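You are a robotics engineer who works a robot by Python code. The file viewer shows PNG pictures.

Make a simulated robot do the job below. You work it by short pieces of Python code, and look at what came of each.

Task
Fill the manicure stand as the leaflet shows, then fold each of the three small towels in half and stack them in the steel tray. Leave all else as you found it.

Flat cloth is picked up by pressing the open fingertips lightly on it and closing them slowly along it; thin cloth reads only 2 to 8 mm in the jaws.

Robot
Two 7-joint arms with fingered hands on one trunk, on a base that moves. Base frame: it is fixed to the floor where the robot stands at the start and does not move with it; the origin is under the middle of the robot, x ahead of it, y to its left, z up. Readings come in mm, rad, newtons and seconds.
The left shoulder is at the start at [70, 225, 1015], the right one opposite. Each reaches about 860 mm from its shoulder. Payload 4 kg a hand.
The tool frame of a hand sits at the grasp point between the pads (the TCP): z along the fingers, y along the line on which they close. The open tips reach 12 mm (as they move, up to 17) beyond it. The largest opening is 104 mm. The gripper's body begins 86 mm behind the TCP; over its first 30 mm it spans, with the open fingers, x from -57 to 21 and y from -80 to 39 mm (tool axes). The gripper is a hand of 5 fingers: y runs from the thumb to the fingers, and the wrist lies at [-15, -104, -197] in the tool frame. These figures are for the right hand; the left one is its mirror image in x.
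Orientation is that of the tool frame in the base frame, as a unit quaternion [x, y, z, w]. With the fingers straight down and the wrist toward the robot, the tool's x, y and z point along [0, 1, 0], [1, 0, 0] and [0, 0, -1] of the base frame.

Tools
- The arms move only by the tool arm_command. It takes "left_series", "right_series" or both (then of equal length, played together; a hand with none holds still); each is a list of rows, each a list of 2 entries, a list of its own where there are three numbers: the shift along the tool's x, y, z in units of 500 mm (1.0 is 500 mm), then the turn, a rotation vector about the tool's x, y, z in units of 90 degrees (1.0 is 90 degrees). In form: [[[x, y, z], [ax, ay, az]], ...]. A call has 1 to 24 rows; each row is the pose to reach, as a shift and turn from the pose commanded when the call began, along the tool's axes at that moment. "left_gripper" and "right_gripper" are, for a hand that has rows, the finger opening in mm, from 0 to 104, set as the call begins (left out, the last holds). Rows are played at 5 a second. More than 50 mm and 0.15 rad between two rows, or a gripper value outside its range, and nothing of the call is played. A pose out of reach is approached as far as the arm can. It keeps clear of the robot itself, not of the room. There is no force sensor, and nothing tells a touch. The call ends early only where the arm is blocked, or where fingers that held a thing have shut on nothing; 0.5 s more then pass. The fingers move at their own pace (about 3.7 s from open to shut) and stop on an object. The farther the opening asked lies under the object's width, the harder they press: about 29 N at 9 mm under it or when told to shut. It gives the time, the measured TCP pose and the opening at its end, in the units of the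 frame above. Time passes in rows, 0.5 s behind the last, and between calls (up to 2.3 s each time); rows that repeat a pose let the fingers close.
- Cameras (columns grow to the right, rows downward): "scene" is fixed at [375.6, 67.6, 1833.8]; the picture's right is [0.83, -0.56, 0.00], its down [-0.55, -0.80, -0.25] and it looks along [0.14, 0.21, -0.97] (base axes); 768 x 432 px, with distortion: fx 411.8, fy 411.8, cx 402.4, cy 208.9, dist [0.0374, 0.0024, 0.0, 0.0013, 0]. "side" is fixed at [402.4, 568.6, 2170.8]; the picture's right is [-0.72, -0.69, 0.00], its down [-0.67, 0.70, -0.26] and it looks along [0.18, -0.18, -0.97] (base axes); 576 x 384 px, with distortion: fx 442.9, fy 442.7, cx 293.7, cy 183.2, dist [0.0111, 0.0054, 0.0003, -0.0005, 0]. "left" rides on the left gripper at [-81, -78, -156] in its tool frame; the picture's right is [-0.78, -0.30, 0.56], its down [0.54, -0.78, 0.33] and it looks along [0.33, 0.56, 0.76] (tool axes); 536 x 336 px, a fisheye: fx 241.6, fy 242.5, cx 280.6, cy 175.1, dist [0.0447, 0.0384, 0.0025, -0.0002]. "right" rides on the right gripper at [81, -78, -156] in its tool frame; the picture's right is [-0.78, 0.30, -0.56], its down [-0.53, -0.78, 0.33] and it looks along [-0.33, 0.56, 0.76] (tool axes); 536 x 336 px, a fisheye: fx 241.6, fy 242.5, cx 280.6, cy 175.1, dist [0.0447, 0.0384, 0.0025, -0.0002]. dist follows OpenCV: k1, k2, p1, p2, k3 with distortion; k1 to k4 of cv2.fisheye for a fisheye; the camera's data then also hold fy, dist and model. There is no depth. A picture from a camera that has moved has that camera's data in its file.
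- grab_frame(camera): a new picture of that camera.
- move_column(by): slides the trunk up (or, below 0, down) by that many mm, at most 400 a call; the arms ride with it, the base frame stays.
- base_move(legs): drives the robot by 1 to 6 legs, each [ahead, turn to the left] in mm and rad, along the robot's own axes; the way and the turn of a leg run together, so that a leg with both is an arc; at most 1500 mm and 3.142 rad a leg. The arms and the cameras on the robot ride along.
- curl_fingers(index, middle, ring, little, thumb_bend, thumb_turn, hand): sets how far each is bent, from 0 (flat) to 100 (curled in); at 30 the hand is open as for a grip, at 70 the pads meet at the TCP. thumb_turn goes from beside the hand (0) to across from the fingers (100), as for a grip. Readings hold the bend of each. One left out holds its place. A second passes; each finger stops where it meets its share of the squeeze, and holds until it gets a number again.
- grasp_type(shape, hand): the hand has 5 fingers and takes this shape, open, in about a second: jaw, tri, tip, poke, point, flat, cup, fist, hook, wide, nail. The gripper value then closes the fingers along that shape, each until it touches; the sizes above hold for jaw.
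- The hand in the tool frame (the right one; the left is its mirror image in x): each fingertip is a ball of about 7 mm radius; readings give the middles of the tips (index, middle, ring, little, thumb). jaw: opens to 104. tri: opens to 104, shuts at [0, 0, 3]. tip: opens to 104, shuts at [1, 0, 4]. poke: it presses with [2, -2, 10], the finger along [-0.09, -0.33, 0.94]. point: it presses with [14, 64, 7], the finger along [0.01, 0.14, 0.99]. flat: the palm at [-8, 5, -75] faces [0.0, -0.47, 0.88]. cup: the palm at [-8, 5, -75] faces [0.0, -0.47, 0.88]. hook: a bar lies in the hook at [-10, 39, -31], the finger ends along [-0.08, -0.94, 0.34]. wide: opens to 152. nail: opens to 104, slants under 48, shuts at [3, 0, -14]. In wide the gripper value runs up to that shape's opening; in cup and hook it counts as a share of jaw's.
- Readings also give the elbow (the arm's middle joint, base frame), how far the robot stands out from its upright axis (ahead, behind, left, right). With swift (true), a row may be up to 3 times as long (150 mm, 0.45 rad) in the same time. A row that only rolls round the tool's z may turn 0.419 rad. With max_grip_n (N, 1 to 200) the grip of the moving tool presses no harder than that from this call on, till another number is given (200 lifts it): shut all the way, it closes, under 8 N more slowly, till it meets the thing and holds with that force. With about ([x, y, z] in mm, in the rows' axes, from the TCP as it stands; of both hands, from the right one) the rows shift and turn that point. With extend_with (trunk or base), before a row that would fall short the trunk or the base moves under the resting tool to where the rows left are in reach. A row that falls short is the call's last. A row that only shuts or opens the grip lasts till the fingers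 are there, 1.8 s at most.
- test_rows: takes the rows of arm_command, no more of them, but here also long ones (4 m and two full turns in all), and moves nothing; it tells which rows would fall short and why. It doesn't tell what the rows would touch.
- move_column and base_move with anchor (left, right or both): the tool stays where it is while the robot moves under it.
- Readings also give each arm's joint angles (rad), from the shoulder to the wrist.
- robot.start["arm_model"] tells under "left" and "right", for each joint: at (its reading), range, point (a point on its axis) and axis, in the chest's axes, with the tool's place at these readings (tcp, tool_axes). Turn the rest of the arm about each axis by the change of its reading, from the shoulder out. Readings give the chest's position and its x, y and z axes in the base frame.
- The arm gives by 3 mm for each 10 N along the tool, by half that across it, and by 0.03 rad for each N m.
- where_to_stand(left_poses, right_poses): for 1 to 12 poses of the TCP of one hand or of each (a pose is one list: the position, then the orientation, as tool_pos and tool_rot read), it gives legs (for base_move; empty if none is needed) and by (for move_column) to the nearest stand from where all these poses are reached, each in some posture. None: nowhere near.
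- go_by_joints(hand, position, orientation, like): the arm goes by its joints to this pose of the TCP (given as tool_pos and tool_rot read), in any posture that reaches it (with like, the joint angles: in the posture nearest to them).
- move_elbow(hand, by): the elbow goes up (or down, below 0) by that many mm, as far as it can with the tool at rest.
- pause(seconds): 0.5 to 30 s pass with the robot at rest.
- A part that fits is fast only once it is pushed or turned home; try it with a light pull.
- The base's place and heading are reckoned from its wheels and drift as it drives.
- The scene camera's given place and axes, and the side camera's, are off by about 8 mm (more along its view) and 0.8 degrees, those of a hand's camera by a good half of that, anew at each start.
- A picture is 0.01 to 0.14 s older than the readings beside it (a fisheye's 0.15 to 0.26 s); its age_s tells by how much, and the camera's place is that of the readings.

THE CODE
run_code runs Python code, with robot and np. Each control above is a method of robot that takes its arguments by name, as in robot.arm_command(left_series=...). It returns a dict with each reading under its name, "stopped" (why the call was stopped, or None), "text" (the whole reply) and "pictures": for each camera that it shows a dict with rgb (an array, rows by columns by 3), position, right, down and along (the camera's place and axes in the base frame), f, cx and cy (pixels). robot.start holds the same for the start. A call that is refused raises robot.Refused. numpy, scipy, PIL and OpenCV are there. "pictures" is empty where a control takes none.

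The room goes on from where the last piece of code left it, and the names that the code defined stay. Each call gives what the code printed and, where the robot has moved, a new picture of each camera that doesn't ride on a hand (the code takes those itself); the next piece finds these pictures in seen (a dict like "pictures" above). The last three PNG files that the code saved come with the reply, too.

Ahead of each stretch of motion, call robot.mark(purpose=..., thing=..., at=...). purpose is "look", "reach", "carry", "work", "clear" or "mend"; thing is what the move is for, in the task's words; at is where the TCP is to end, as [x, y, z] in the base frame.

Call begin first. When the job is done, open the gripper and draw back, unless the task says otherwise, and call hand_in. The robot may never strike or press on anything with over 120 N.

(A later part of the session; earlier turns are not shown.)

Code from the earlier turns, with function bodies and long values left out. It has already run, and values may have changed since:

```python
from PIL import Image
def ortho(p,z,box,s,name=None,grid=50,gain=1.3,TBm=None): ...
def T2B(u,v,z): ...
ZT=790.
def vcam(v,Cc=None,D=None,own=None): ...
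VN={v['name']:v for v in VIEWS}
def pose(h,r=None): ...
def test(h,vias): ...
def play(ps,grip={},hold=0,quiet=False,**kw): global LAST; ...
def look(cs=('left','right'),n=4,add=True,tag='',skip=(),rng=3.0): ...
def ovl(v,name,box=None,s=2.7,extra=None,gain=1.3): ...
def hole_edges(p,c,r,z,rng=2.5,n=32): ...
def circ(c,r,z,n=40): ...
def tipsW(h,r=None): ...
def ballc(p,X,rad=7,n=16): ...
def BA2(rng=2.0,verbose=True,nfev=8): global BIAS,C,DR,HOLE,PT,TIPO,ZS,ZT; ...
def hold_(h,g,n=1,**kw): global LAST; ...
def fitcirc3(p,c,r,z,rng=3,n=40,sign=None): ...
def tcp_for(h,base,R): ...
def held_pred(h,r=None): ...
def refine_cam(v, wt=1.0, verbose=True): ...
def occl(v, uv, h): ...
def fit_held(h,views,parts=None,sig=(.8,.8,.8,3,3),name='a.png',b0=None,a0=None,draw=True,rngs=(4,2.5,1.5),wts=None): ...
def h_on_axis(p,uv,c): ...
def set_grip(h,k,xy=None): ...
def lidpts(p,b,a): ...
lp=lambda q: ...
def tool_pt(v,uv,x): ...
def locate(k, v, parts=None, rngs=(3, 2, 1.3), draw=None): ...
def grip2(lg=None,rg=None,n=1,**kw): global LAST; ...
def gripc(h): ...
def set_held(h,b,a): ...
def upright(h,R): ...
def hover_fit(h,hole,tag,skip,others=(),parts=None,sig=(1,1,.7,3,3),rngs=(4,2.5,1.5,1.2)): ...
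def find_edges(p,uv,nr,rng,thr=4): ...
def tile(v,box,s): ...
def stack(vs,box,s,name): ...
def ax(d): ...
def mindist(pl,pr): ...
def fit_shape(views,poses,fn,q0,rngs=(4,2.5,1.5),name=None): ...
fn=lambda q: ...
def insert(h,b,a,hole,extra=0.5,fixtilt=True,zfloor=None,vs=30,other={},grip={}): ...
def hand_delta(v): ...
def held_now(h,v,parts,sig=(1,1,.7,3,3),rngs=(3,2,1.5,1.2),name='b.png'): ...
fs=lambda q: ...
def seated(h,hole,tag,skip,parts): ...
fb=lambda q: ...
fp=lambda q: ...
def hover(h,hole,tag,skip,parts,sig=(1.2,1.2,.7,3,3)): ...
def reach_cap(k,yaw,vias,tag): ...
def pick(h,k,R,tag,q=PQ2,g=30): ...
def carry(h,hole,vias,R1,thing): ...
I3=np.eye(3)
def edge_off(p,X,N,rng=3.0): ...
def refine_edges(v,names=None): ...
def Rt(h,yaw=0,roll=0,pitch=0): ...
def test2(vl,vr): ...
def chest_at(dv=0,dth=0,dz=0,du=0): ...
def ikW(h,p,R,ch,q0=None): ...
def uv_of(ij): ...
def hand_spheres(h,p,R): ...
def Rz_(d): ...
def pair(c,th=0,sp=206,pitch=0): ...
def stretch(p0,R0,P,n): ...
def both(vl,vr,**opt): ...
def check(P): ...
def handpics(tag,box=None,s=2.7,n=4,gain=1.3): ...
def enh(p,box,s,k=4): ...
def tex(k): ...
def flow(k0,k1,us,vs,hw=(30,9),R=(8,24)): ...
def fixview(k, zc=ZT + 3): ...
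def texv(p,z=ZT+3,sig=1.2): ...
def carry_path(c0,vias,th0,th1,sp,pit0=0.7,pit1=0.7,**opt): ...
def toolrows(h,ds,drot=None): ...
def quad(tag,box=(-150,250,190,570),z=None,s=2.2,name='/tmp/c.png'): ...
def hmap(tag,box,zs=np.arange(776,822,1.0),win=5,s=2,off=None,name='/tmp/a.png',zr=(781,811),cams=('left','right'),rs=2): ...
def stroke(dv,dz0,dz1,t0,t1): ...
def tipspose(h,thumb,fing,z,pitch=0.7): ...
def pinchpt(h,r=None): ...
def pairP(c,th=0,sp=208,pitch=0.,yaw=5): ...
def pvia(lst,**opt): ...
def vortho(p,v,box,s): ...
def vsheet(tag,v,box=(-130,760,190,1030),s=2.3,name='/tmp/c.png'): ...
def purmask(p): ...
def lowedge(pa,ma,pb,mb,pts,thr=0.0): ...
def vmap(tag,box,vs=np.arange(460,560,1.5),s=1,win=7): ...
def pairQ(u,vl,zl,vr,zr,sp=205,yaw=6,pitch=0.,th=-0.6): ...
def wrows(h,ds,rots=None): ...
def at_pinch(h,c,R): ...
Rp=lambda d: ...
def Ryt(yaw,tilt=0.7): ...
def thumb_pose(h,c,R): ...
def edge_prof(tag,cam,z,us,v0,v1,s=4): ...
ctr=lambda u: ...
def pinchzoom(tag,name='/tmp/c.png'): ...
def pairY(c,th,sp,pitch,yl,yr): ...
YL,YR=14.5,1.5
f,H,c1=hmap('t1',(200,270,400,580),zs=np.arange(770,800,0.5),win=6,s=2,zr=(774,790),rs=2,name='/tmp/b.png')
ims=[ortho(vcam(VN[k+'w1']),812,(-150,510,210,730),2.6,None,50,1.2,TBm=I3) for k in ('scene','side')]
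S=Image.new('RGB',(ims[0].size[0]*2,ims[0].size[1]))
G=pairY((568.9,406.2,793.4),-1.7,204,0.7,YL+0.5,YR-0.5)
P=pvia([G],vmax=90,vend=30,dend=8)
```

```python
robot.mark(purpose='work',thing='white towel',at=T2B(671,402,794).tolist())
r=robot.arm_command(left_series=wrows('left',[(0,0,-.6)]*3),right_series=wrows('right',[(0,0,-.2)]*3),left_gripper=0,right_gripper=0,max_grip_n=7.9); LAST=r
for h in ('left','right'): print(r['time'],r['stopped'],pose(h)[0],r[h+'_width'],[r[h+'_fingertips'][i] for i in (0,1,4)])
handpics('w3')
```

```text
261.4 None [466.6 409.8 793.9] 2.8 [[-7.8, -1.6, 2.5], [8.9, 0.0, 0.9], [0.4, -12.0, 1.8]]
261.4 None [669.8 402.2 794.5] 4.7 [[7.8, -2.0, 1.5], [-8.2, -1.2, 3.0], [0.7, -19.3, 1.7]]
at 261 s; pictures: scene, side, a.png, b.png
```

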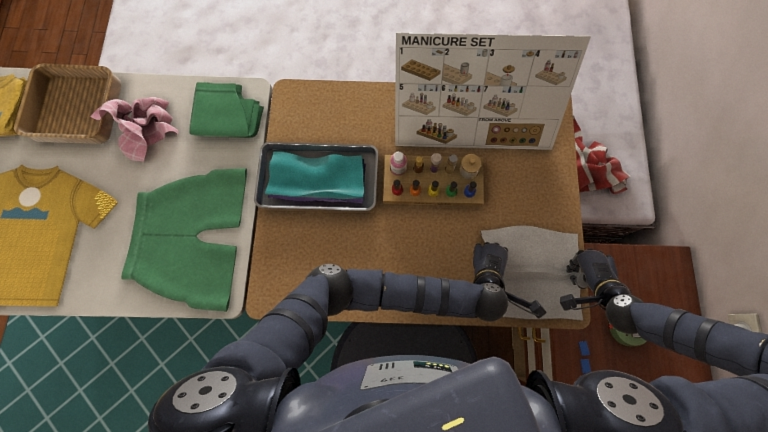

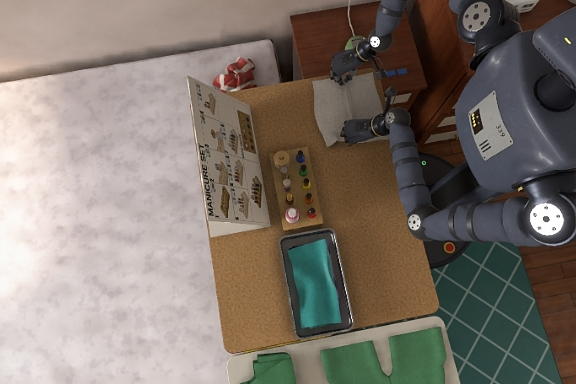

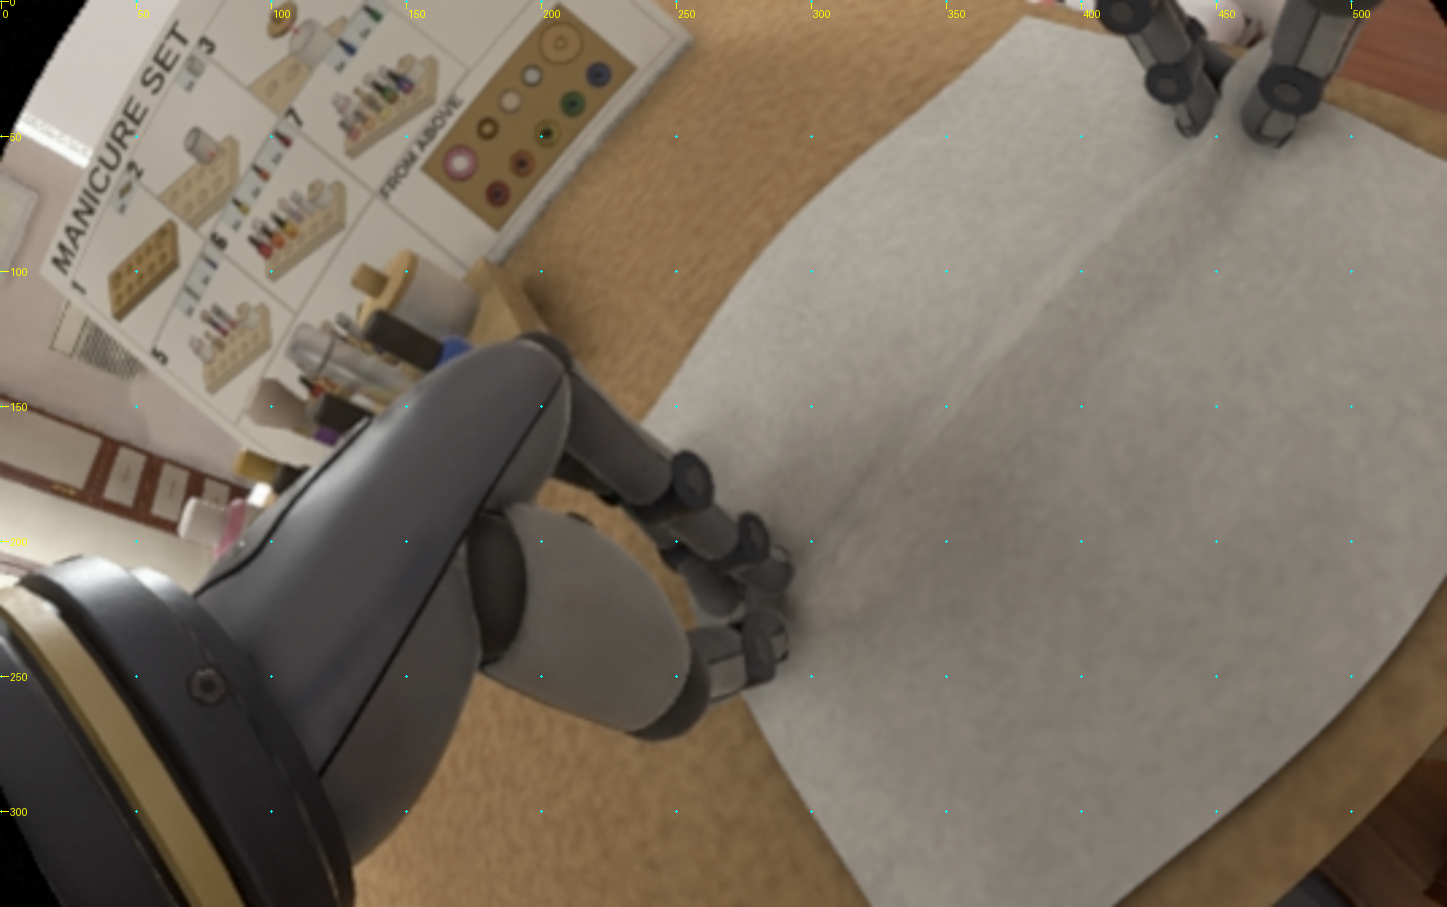

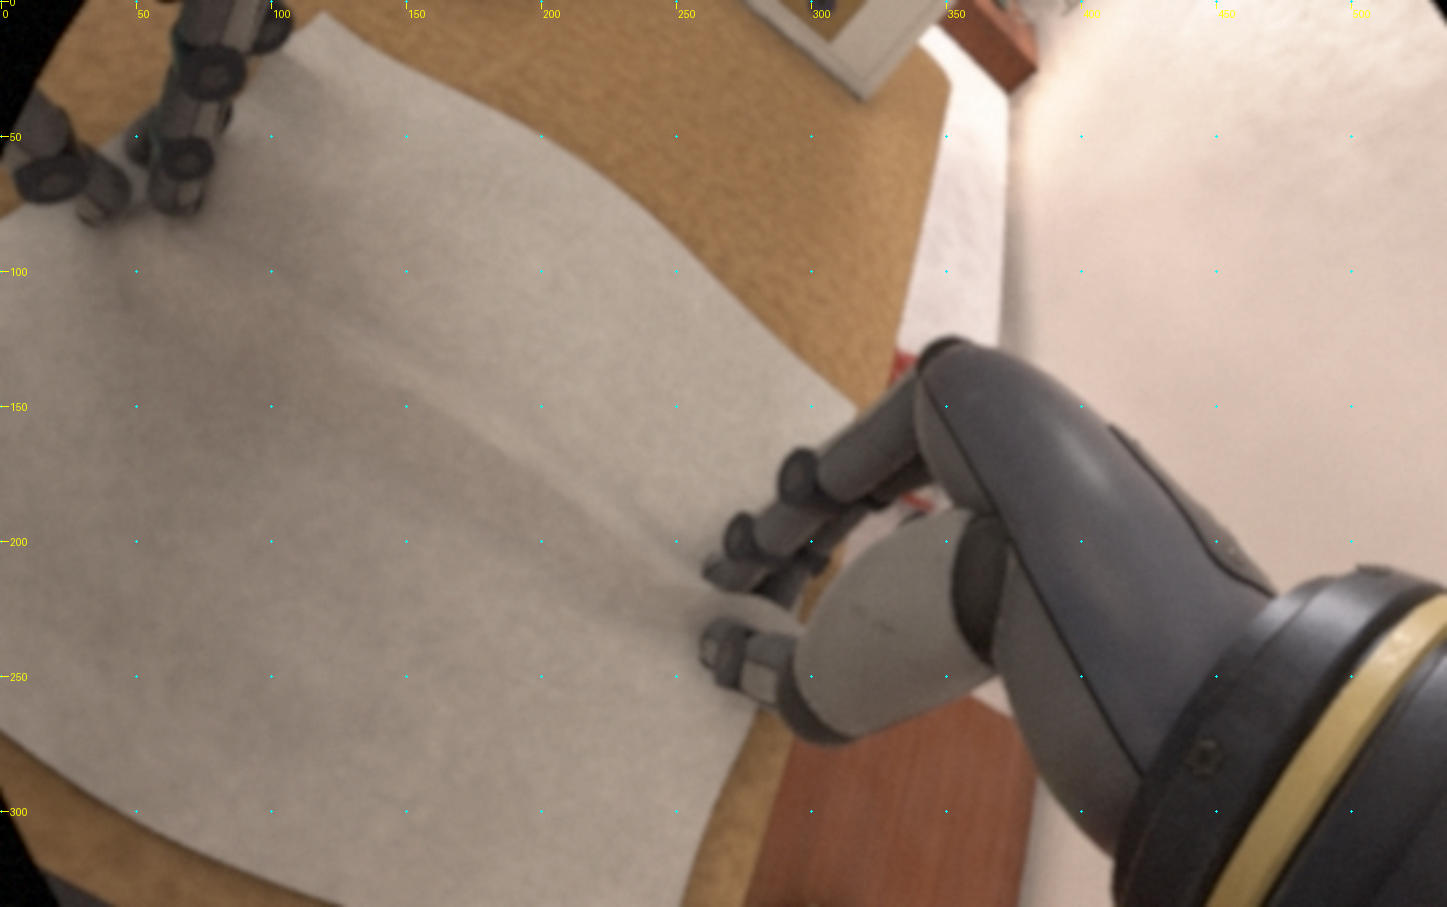

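```python
handpics('w3',n=12)
def zoom4(tag,boxes,name,gain=1.0,stretchc=True):
    ims=[]
    for k,b in boxes:
        a=vcam(VN[k+tag])['rgb'][b[1]:b[3],b[0]:b[2]].astype(float)
        lo,hi=np.percentile(a,1),np.percentile(a,99.5); a=np.clip((a-lo)/(hi-lo),0,1)*255
        ims.append(Image.fromarray(a.astype(np.uint8)).resize((720,720),Image.BICUBIC))
    S=Image.new('RGB',(1440,1440))
    for i,im in enumerate(ims): S.paste(im,((i%2)*720,(i//2)*720))
    S.save(name)
zoom4('w3',(('left',(230,170,340,280)),('right',(0,25,110,135)),('right',(220,160,330,270)),('left',(400,0,510,110))),'/tmp/a.png')
quad('w3',box=(415,250,725,570),z=ZT+3,s=2.2,name='/tmp/b.png')
f,H,c1=hmap('w3',(440,330,700,480),zs=np.arange(770,815,0.5),win=3,s=2,zr=(778,805),rs=3,name='/tmp/c.png',off=(0,-2,0))
```

```text
at 261 s; pictures: a.png, b.png, c.png
```

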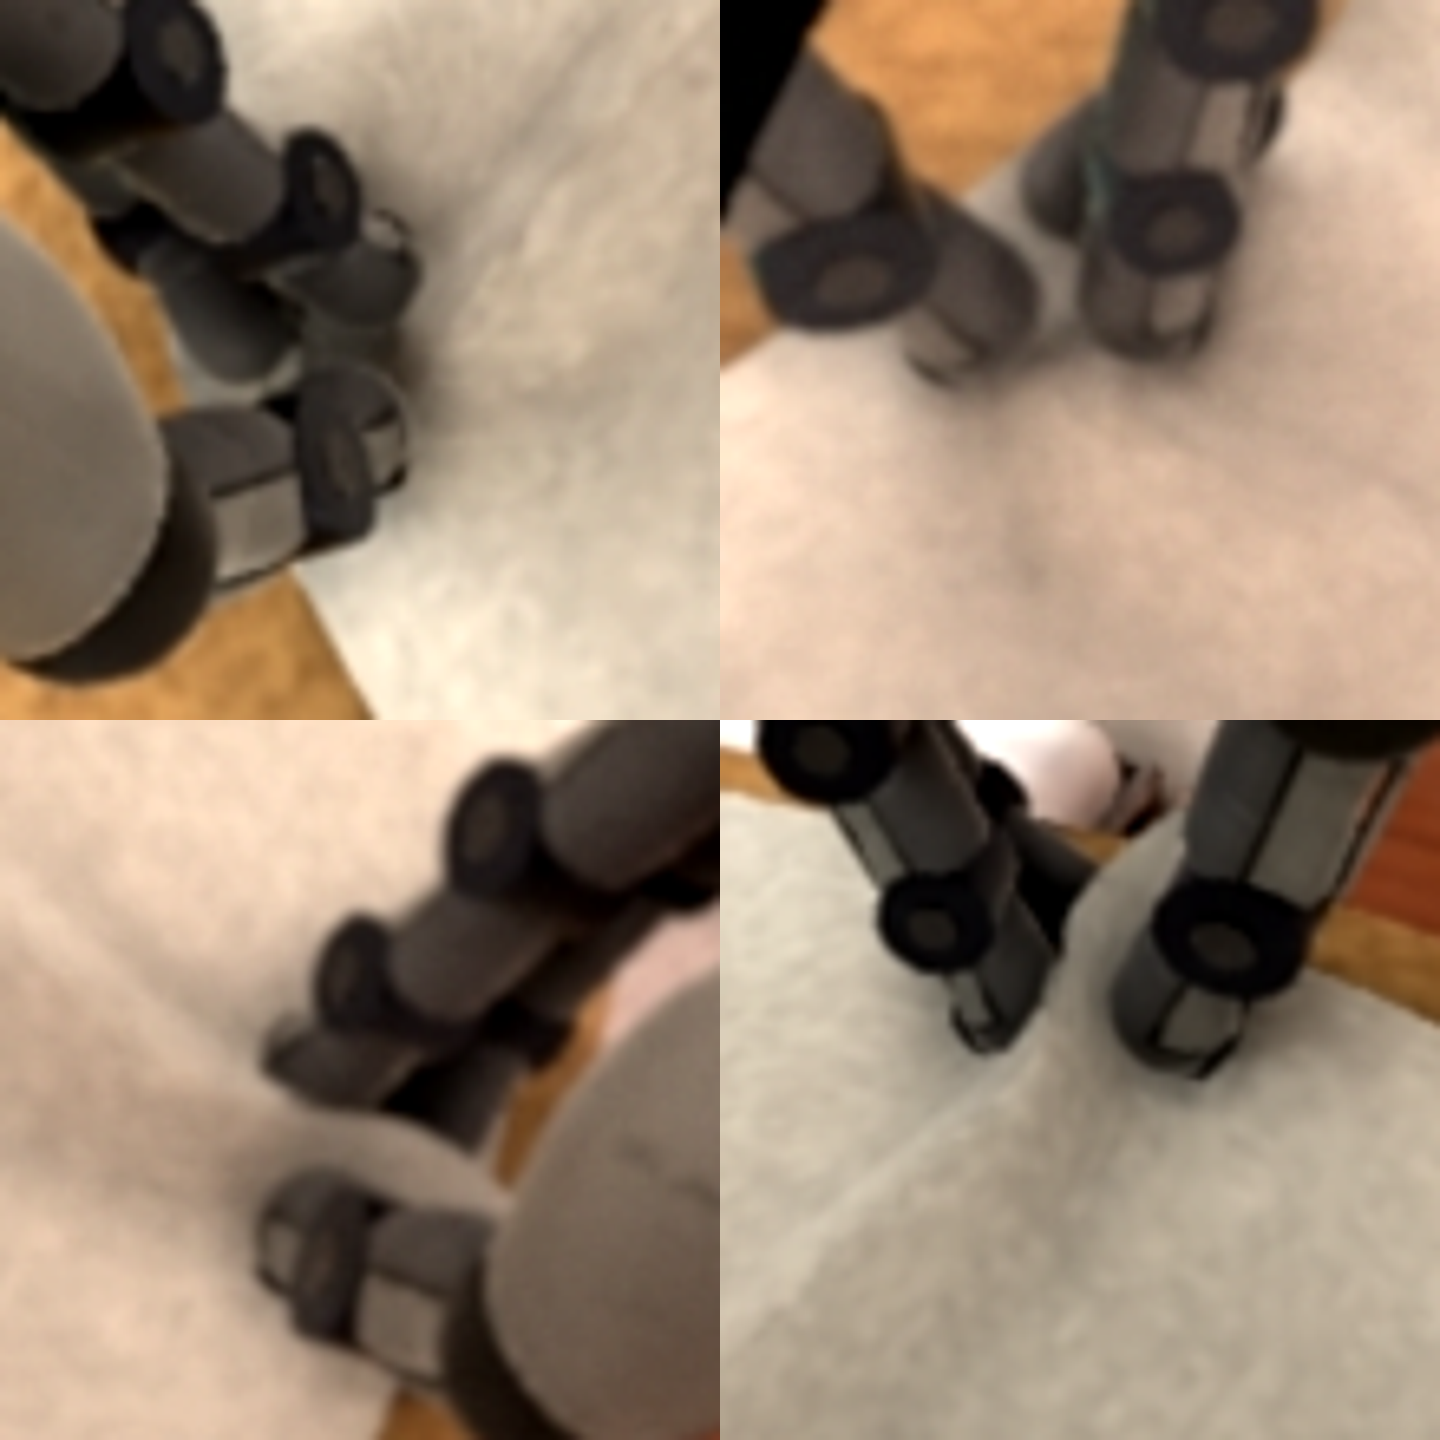

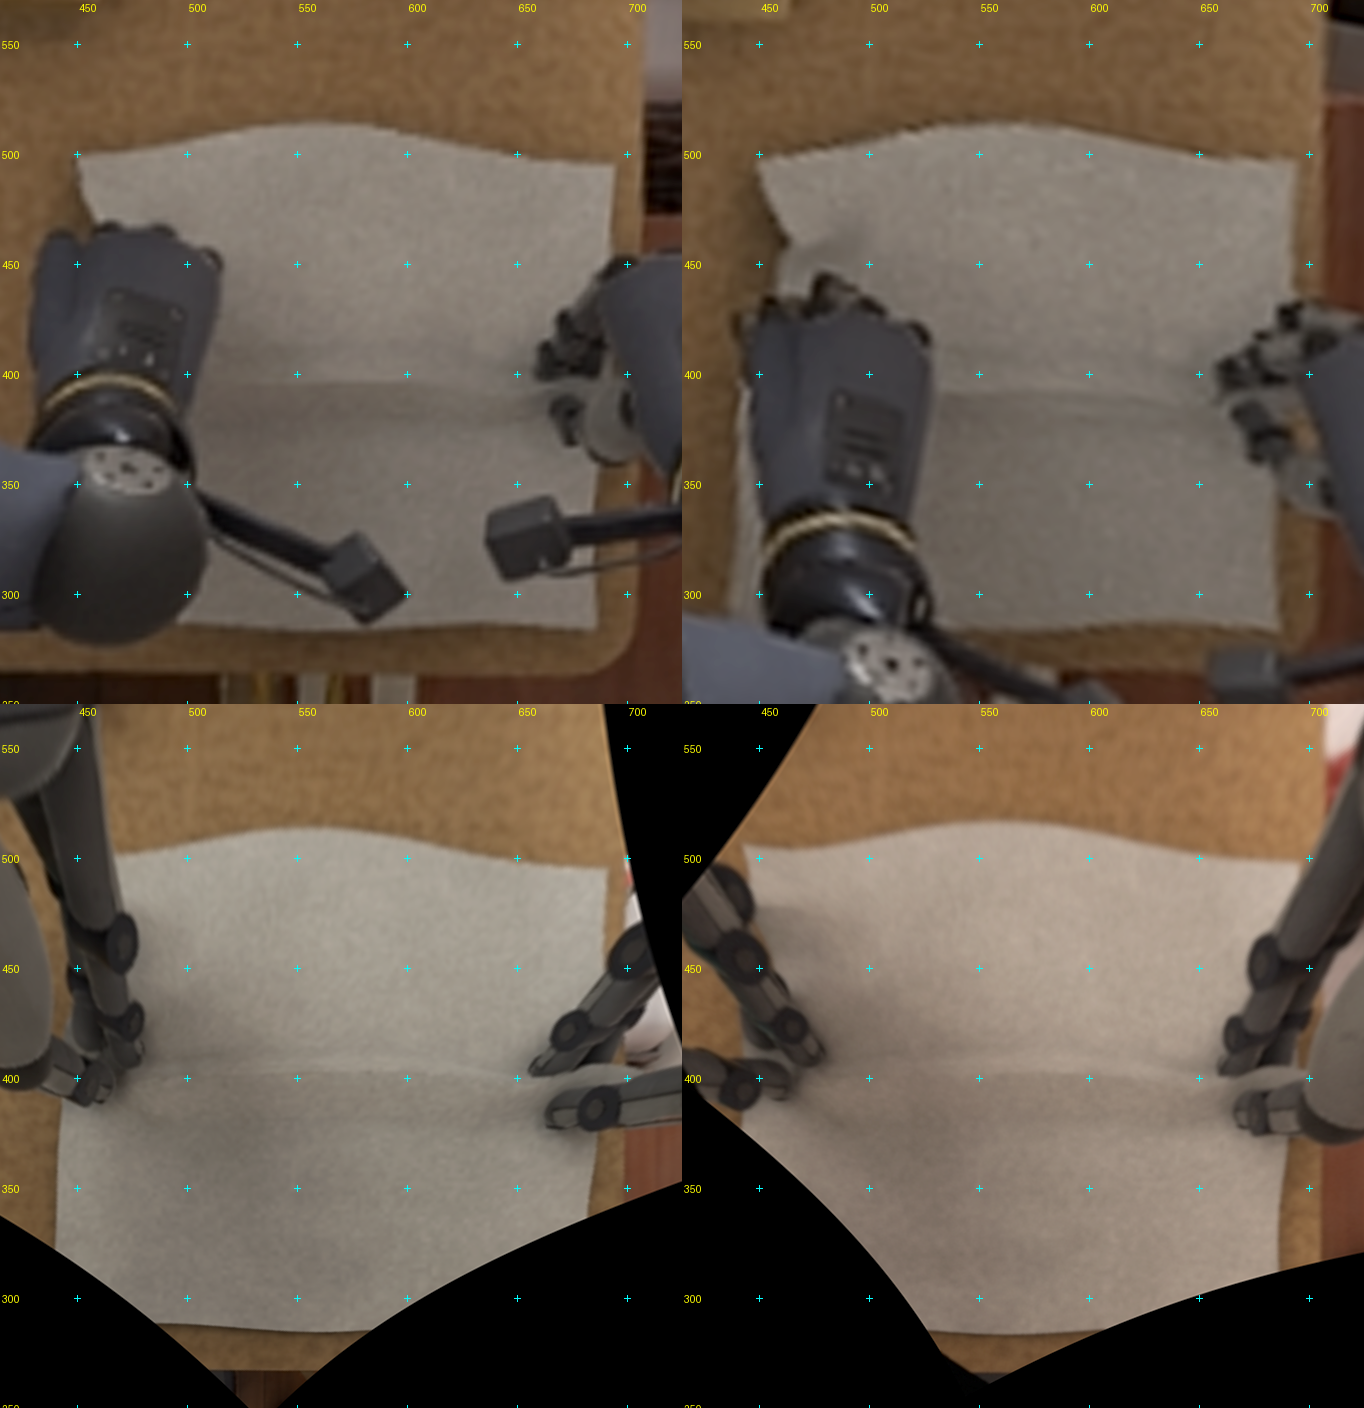

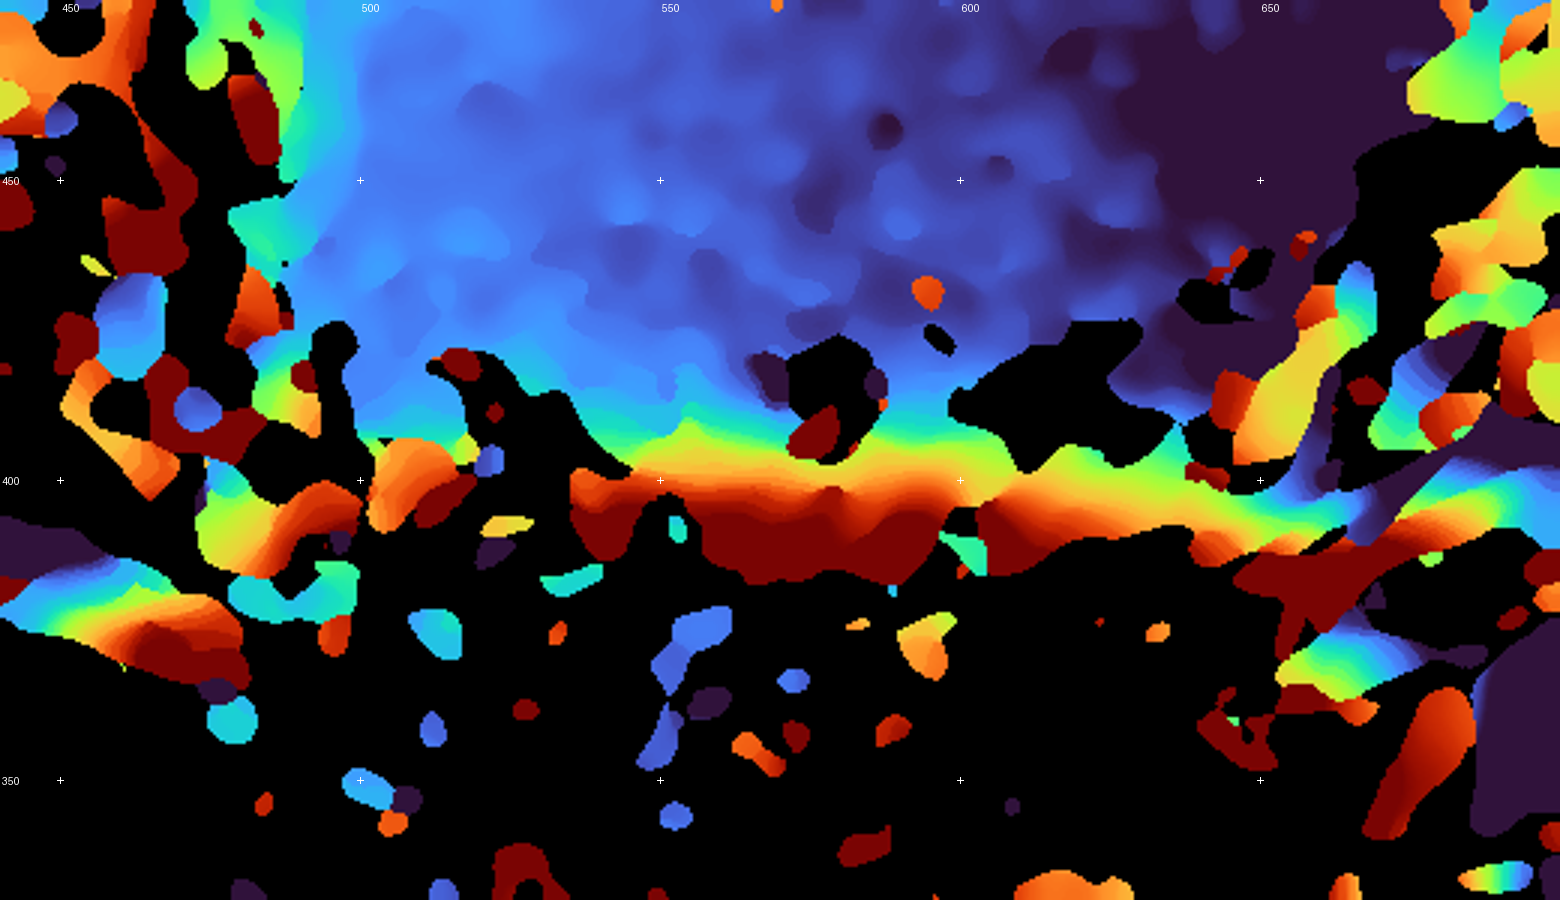

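```python
robot.mark(purpose='mend',thing='white towel, left end of the ridge',at=T2B(468,400,812).tolist())
zl=[2,5,10,16,20]; zr=[0.8,1.5,2.0,2.0,2.0]
r=robot.arm_command(left_series=wrows('left',[(0,0,z) for z in zl]),right_series=wrows('right',[(0,0,z) for z in zr]),right_gripper=0,max_grip_n=11); LAST=r
for h in ('left','right'): print(r['time'],r['stopped'],pose(h)[0],r[h+'_width'],[r[h+'_fingertips'][i] for i in (0,1,4)])
handpics('w4',n=12)
zoom4('w4',(('left',(220,150,370,300)),('right',(0,15,150,165)),('right',(220,160,330,270)),('left',(400,0,510,110))),'/tmp/a.png')
quad('w4',box=(415,250,725,570),z=ZT+3,s=2.2,name='/tmp/b.png')
f,H,c1=hmap('w4',(440,330,700,480),zs=np.arange(770,815,0.5),win=3,s=2,zr=(778,805),rs=3,name='/tmp/c.png',off=(0,-2,0))
```

```text
262.9 None [466.2 408.9 813.4] 0.0 [[-6.6, -2.7, 2.3], [9.3, -2.1, 0.0], [1.4, -8.8, 1.1]]
262.9 None [670.9 402.  795.7] 0.9 [[8.8, -2.2, 2.4], [-7.6, -1.1, 4.3], [1.0, -17.8, 3.3]]
at 263 s; pictures: scene, side, a.png, b.png, c.png
```

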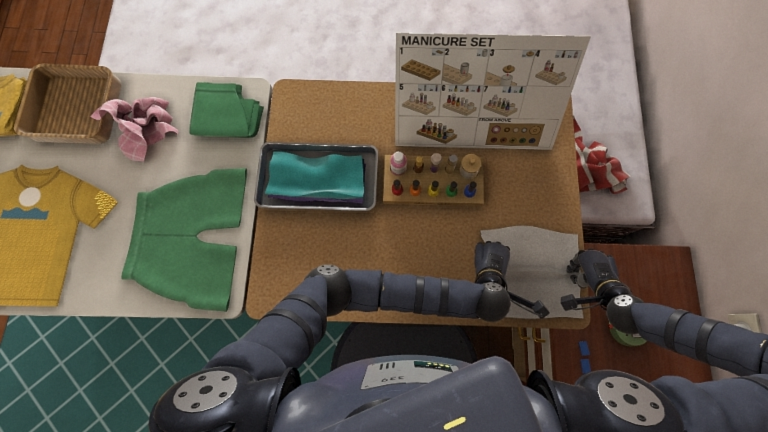

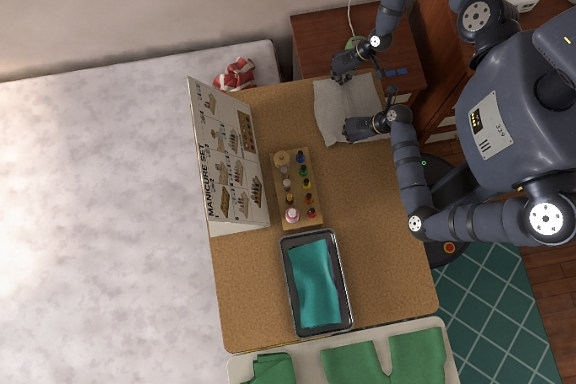

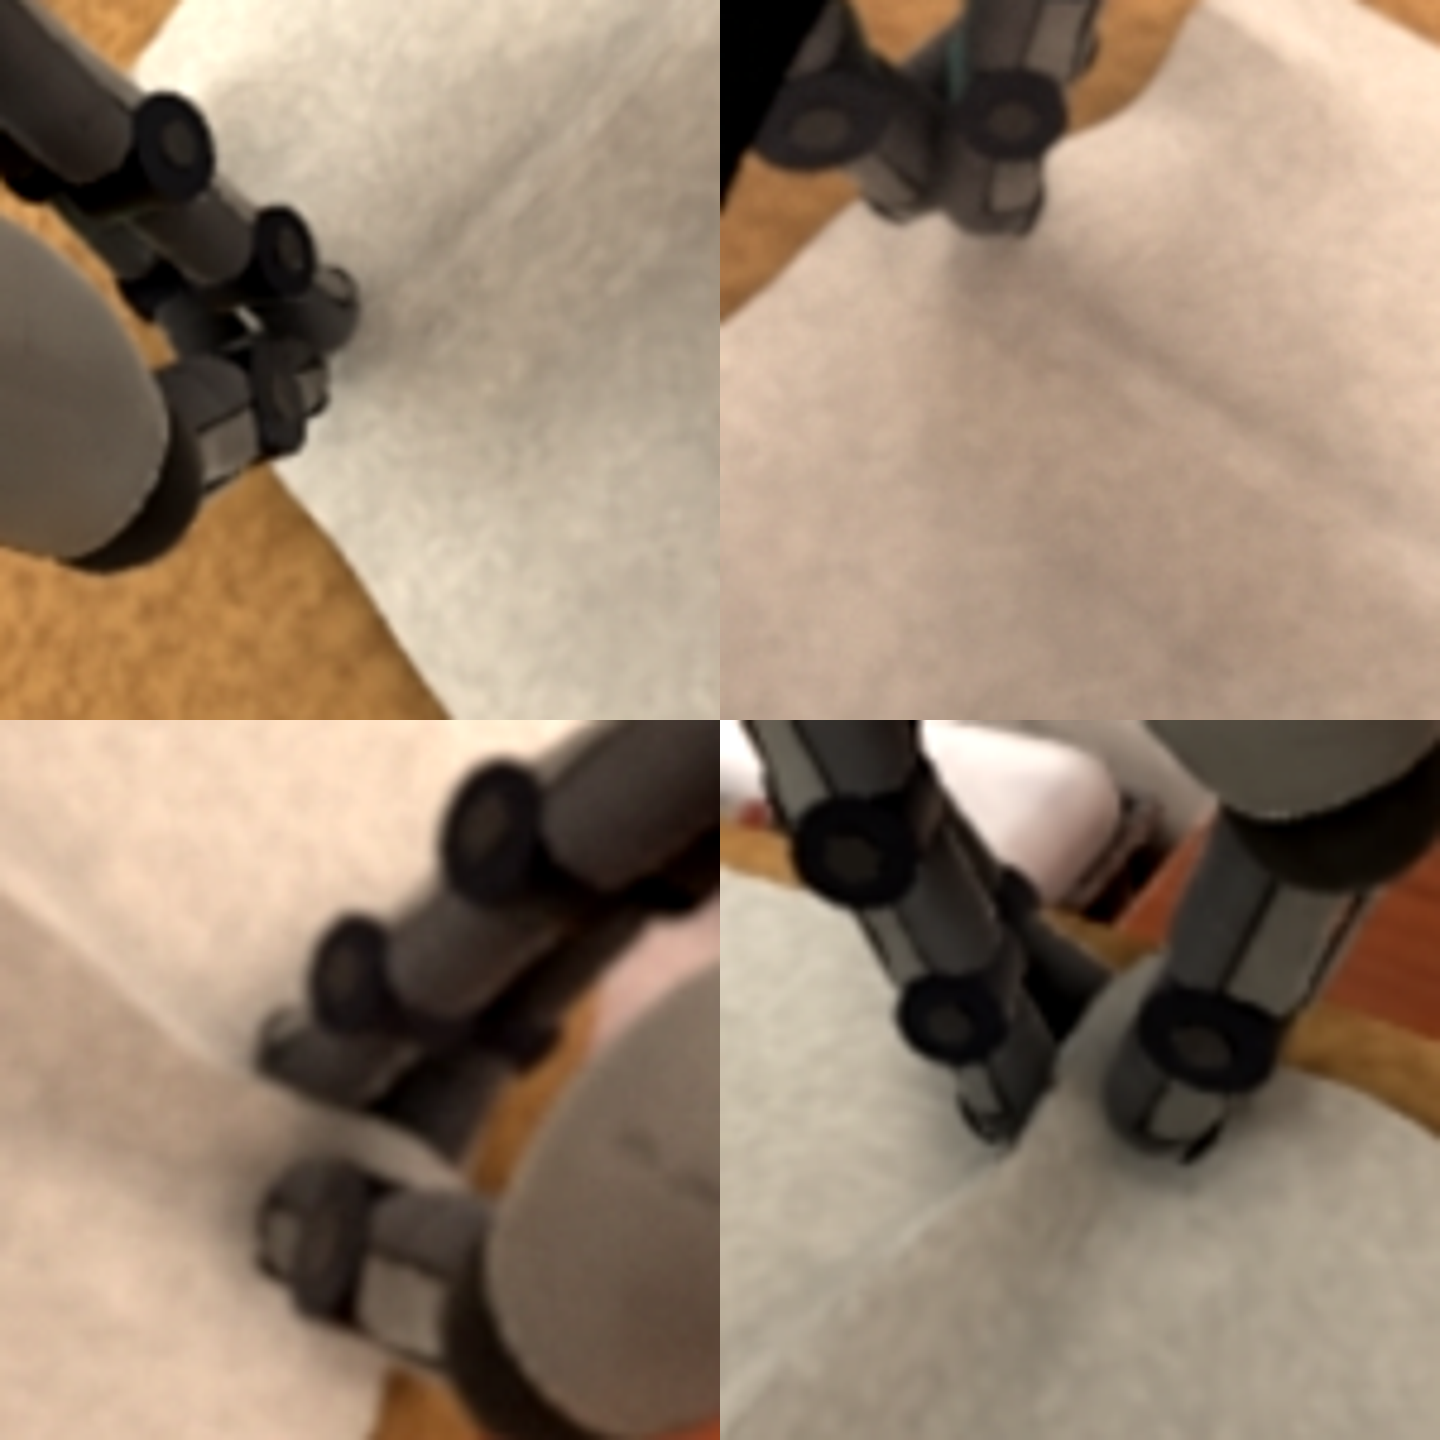

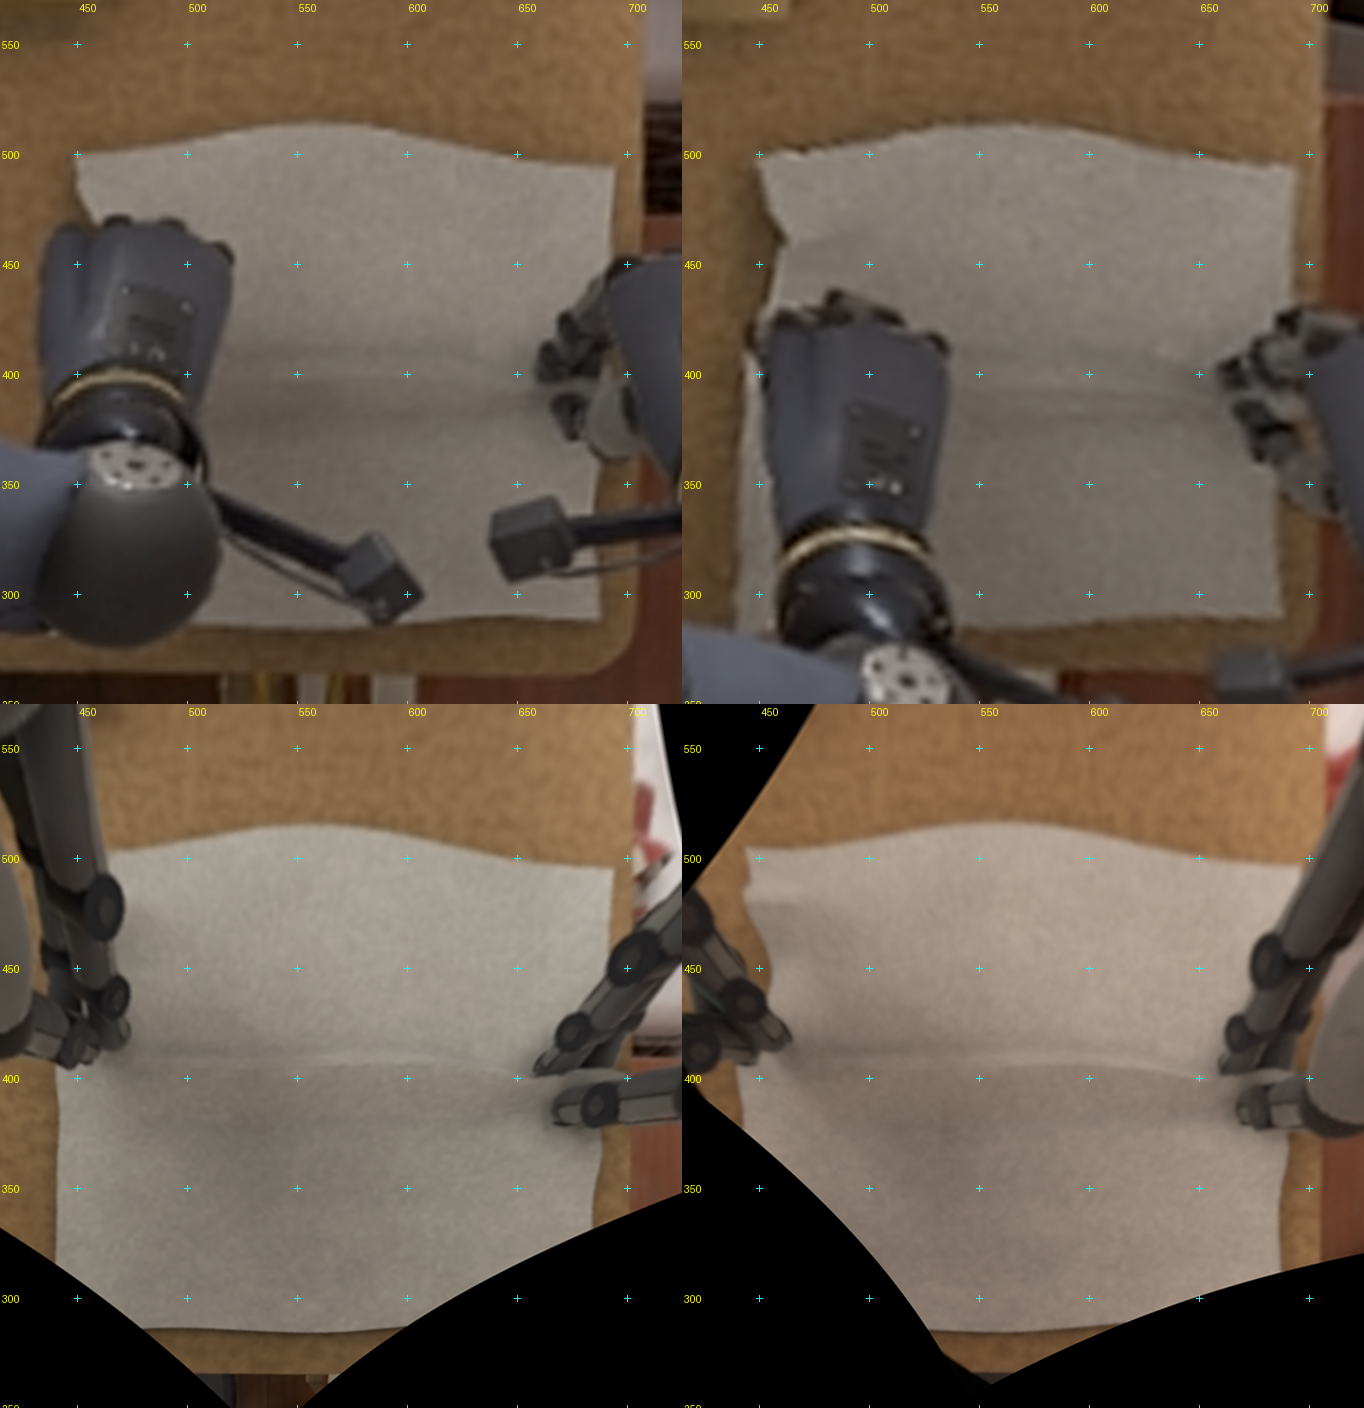

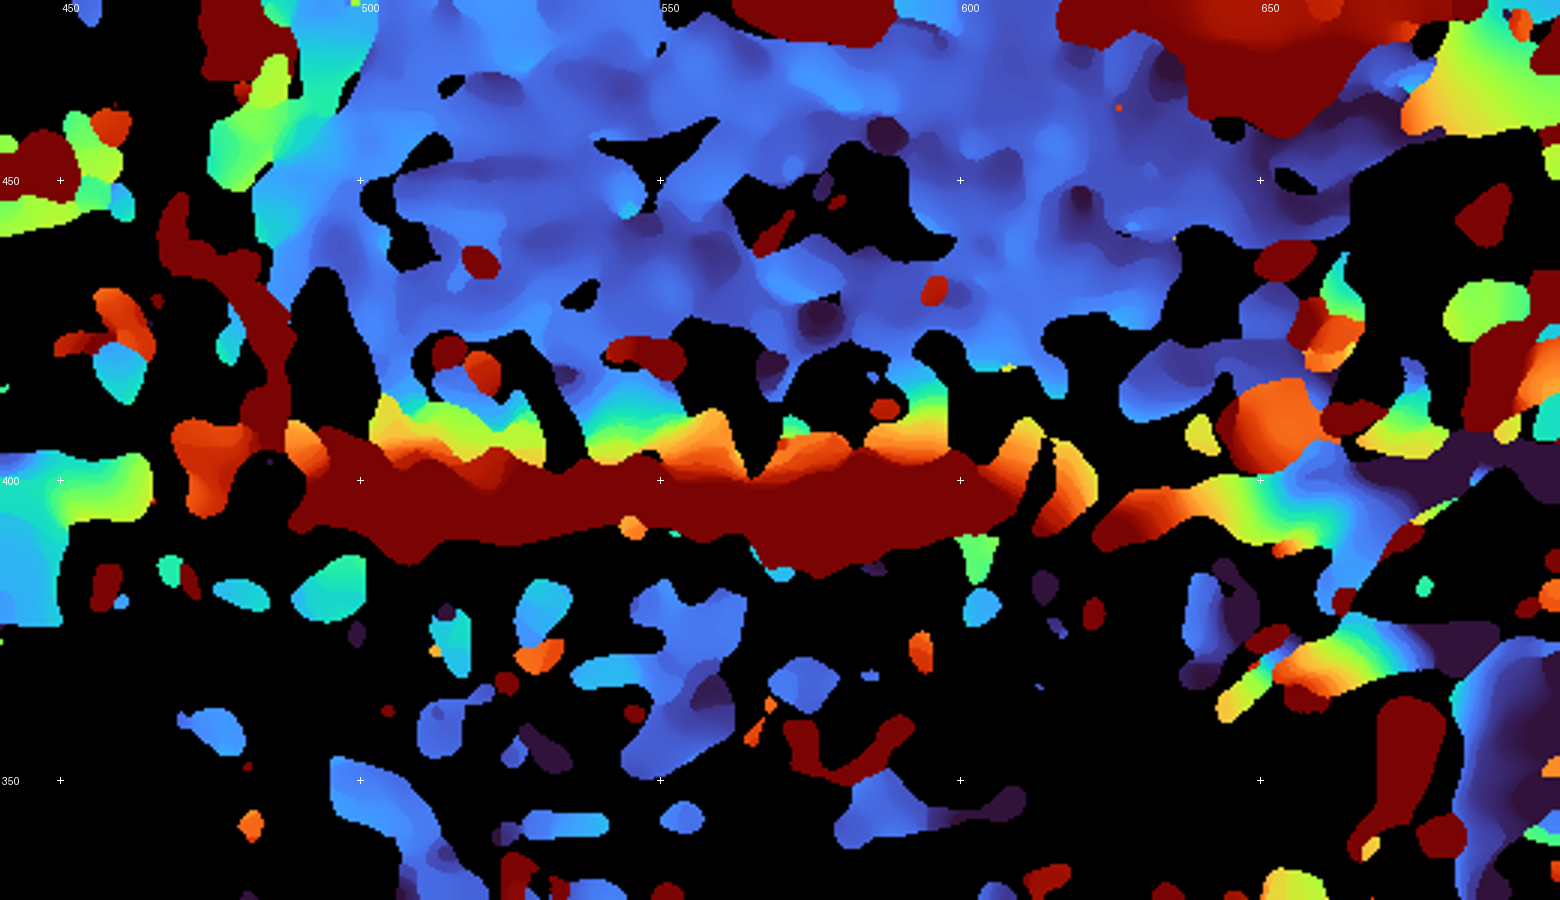

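```python
pl,Rl=pose('left')
for yaw in (-16.7,-19,-22):
    for c in ((471,400),(469,401)):
        R1=Ryt(yaw,2.0)
        print(yaw,c,mindist([(np.array([*c,793.]),R1)],[pose('right')]),test('left',[((c[0],c[1],815),R1),((c[0],c[1],791),R1),((c[0]-3,c[1]+4,830),R1)]).split('\n')[0][:200])
```

```text
-16.7 (471, 400) [27] every row is in reach
-16.7 (469, 401) [29] every row is in reach
-19 (471, 400) [32] every row is in reach
-19 (469, 401) [34] every row is in reach
-22 (471, 400) [39] every row is in reach
-22 (469, 401) [40] every row is in reach
at 263 s; pictures: scene, side
```

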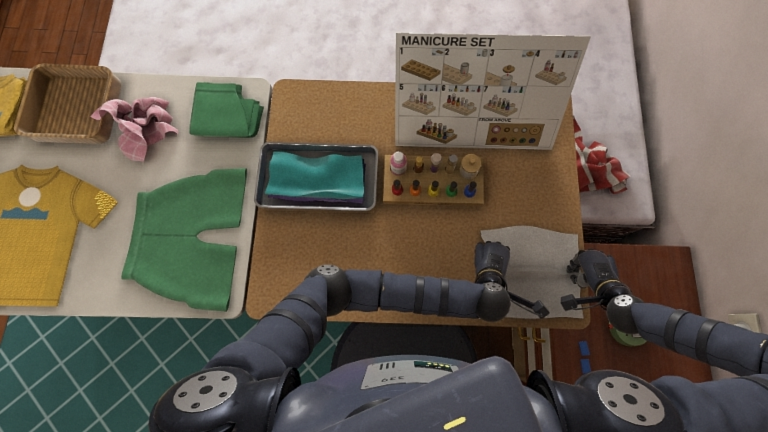

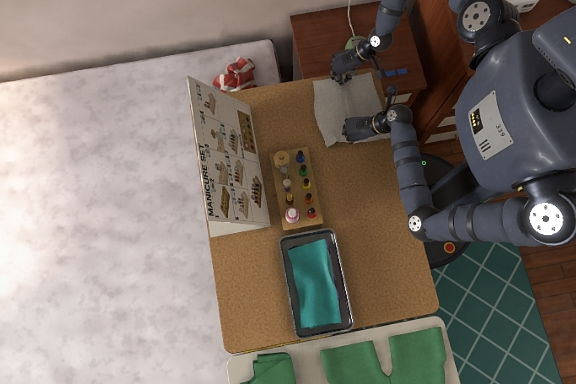

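```python
R1=Ryt(-16.7,2.0)
Pl=[(np.array(p,float),R1) for p in ((467.5,406,816),(469.5,401.5,817),(470.5,399.5,815),(470.5,399,808),(470.5,399,800),(470.5,399,795.5),(470.5,399,793.6))]
check({'left':Pl,'right':[pose('right')]*len(Pl)})
robot.mark(purpose='mend',thing='white towel, left end of the ridge',at=T2B(470.5,399,794).tolist())
play({'left':Pl},{'left':34})
handpics('w5',n=12)
zoom4('w5',(('left',(220,150,370,300)),('right',(0,15,150,165)),('right',(220,160,330,270)),('left',(400,0,510,110))),'/tmp/a.png')
quad('w5',box=(415,250,725,570),z=ZT+3,s=2.2,name='/tmp/b.png')
```

```text
n 7 gap [31, 31, 30, 29, 28, 28, 28]
left max step 8.0 0.024
right max step 0.0 0.0
['every row is in reach']
rows 7 t 264.7 stopped None chest [ 269.4   87.1 1304.3]
left [470.8 399.5 795.2] err [0.3 0.5 1.6] rot err deg [0.06, -0.14, -0.16] w 34.4 tips [[-9.7, 24.6, 3.7], [8.4, 24.0, 3.7], [1.8, -24.7, 2.2]] q [0.66, -0.19, -1.84, 1.4, 0.0, -1.4, 1.6]
["left joints allow a turn about the tool's z of: [1.396, 0.0]"]
at 265 s; pictures: scene, side, a.png, b.png
```

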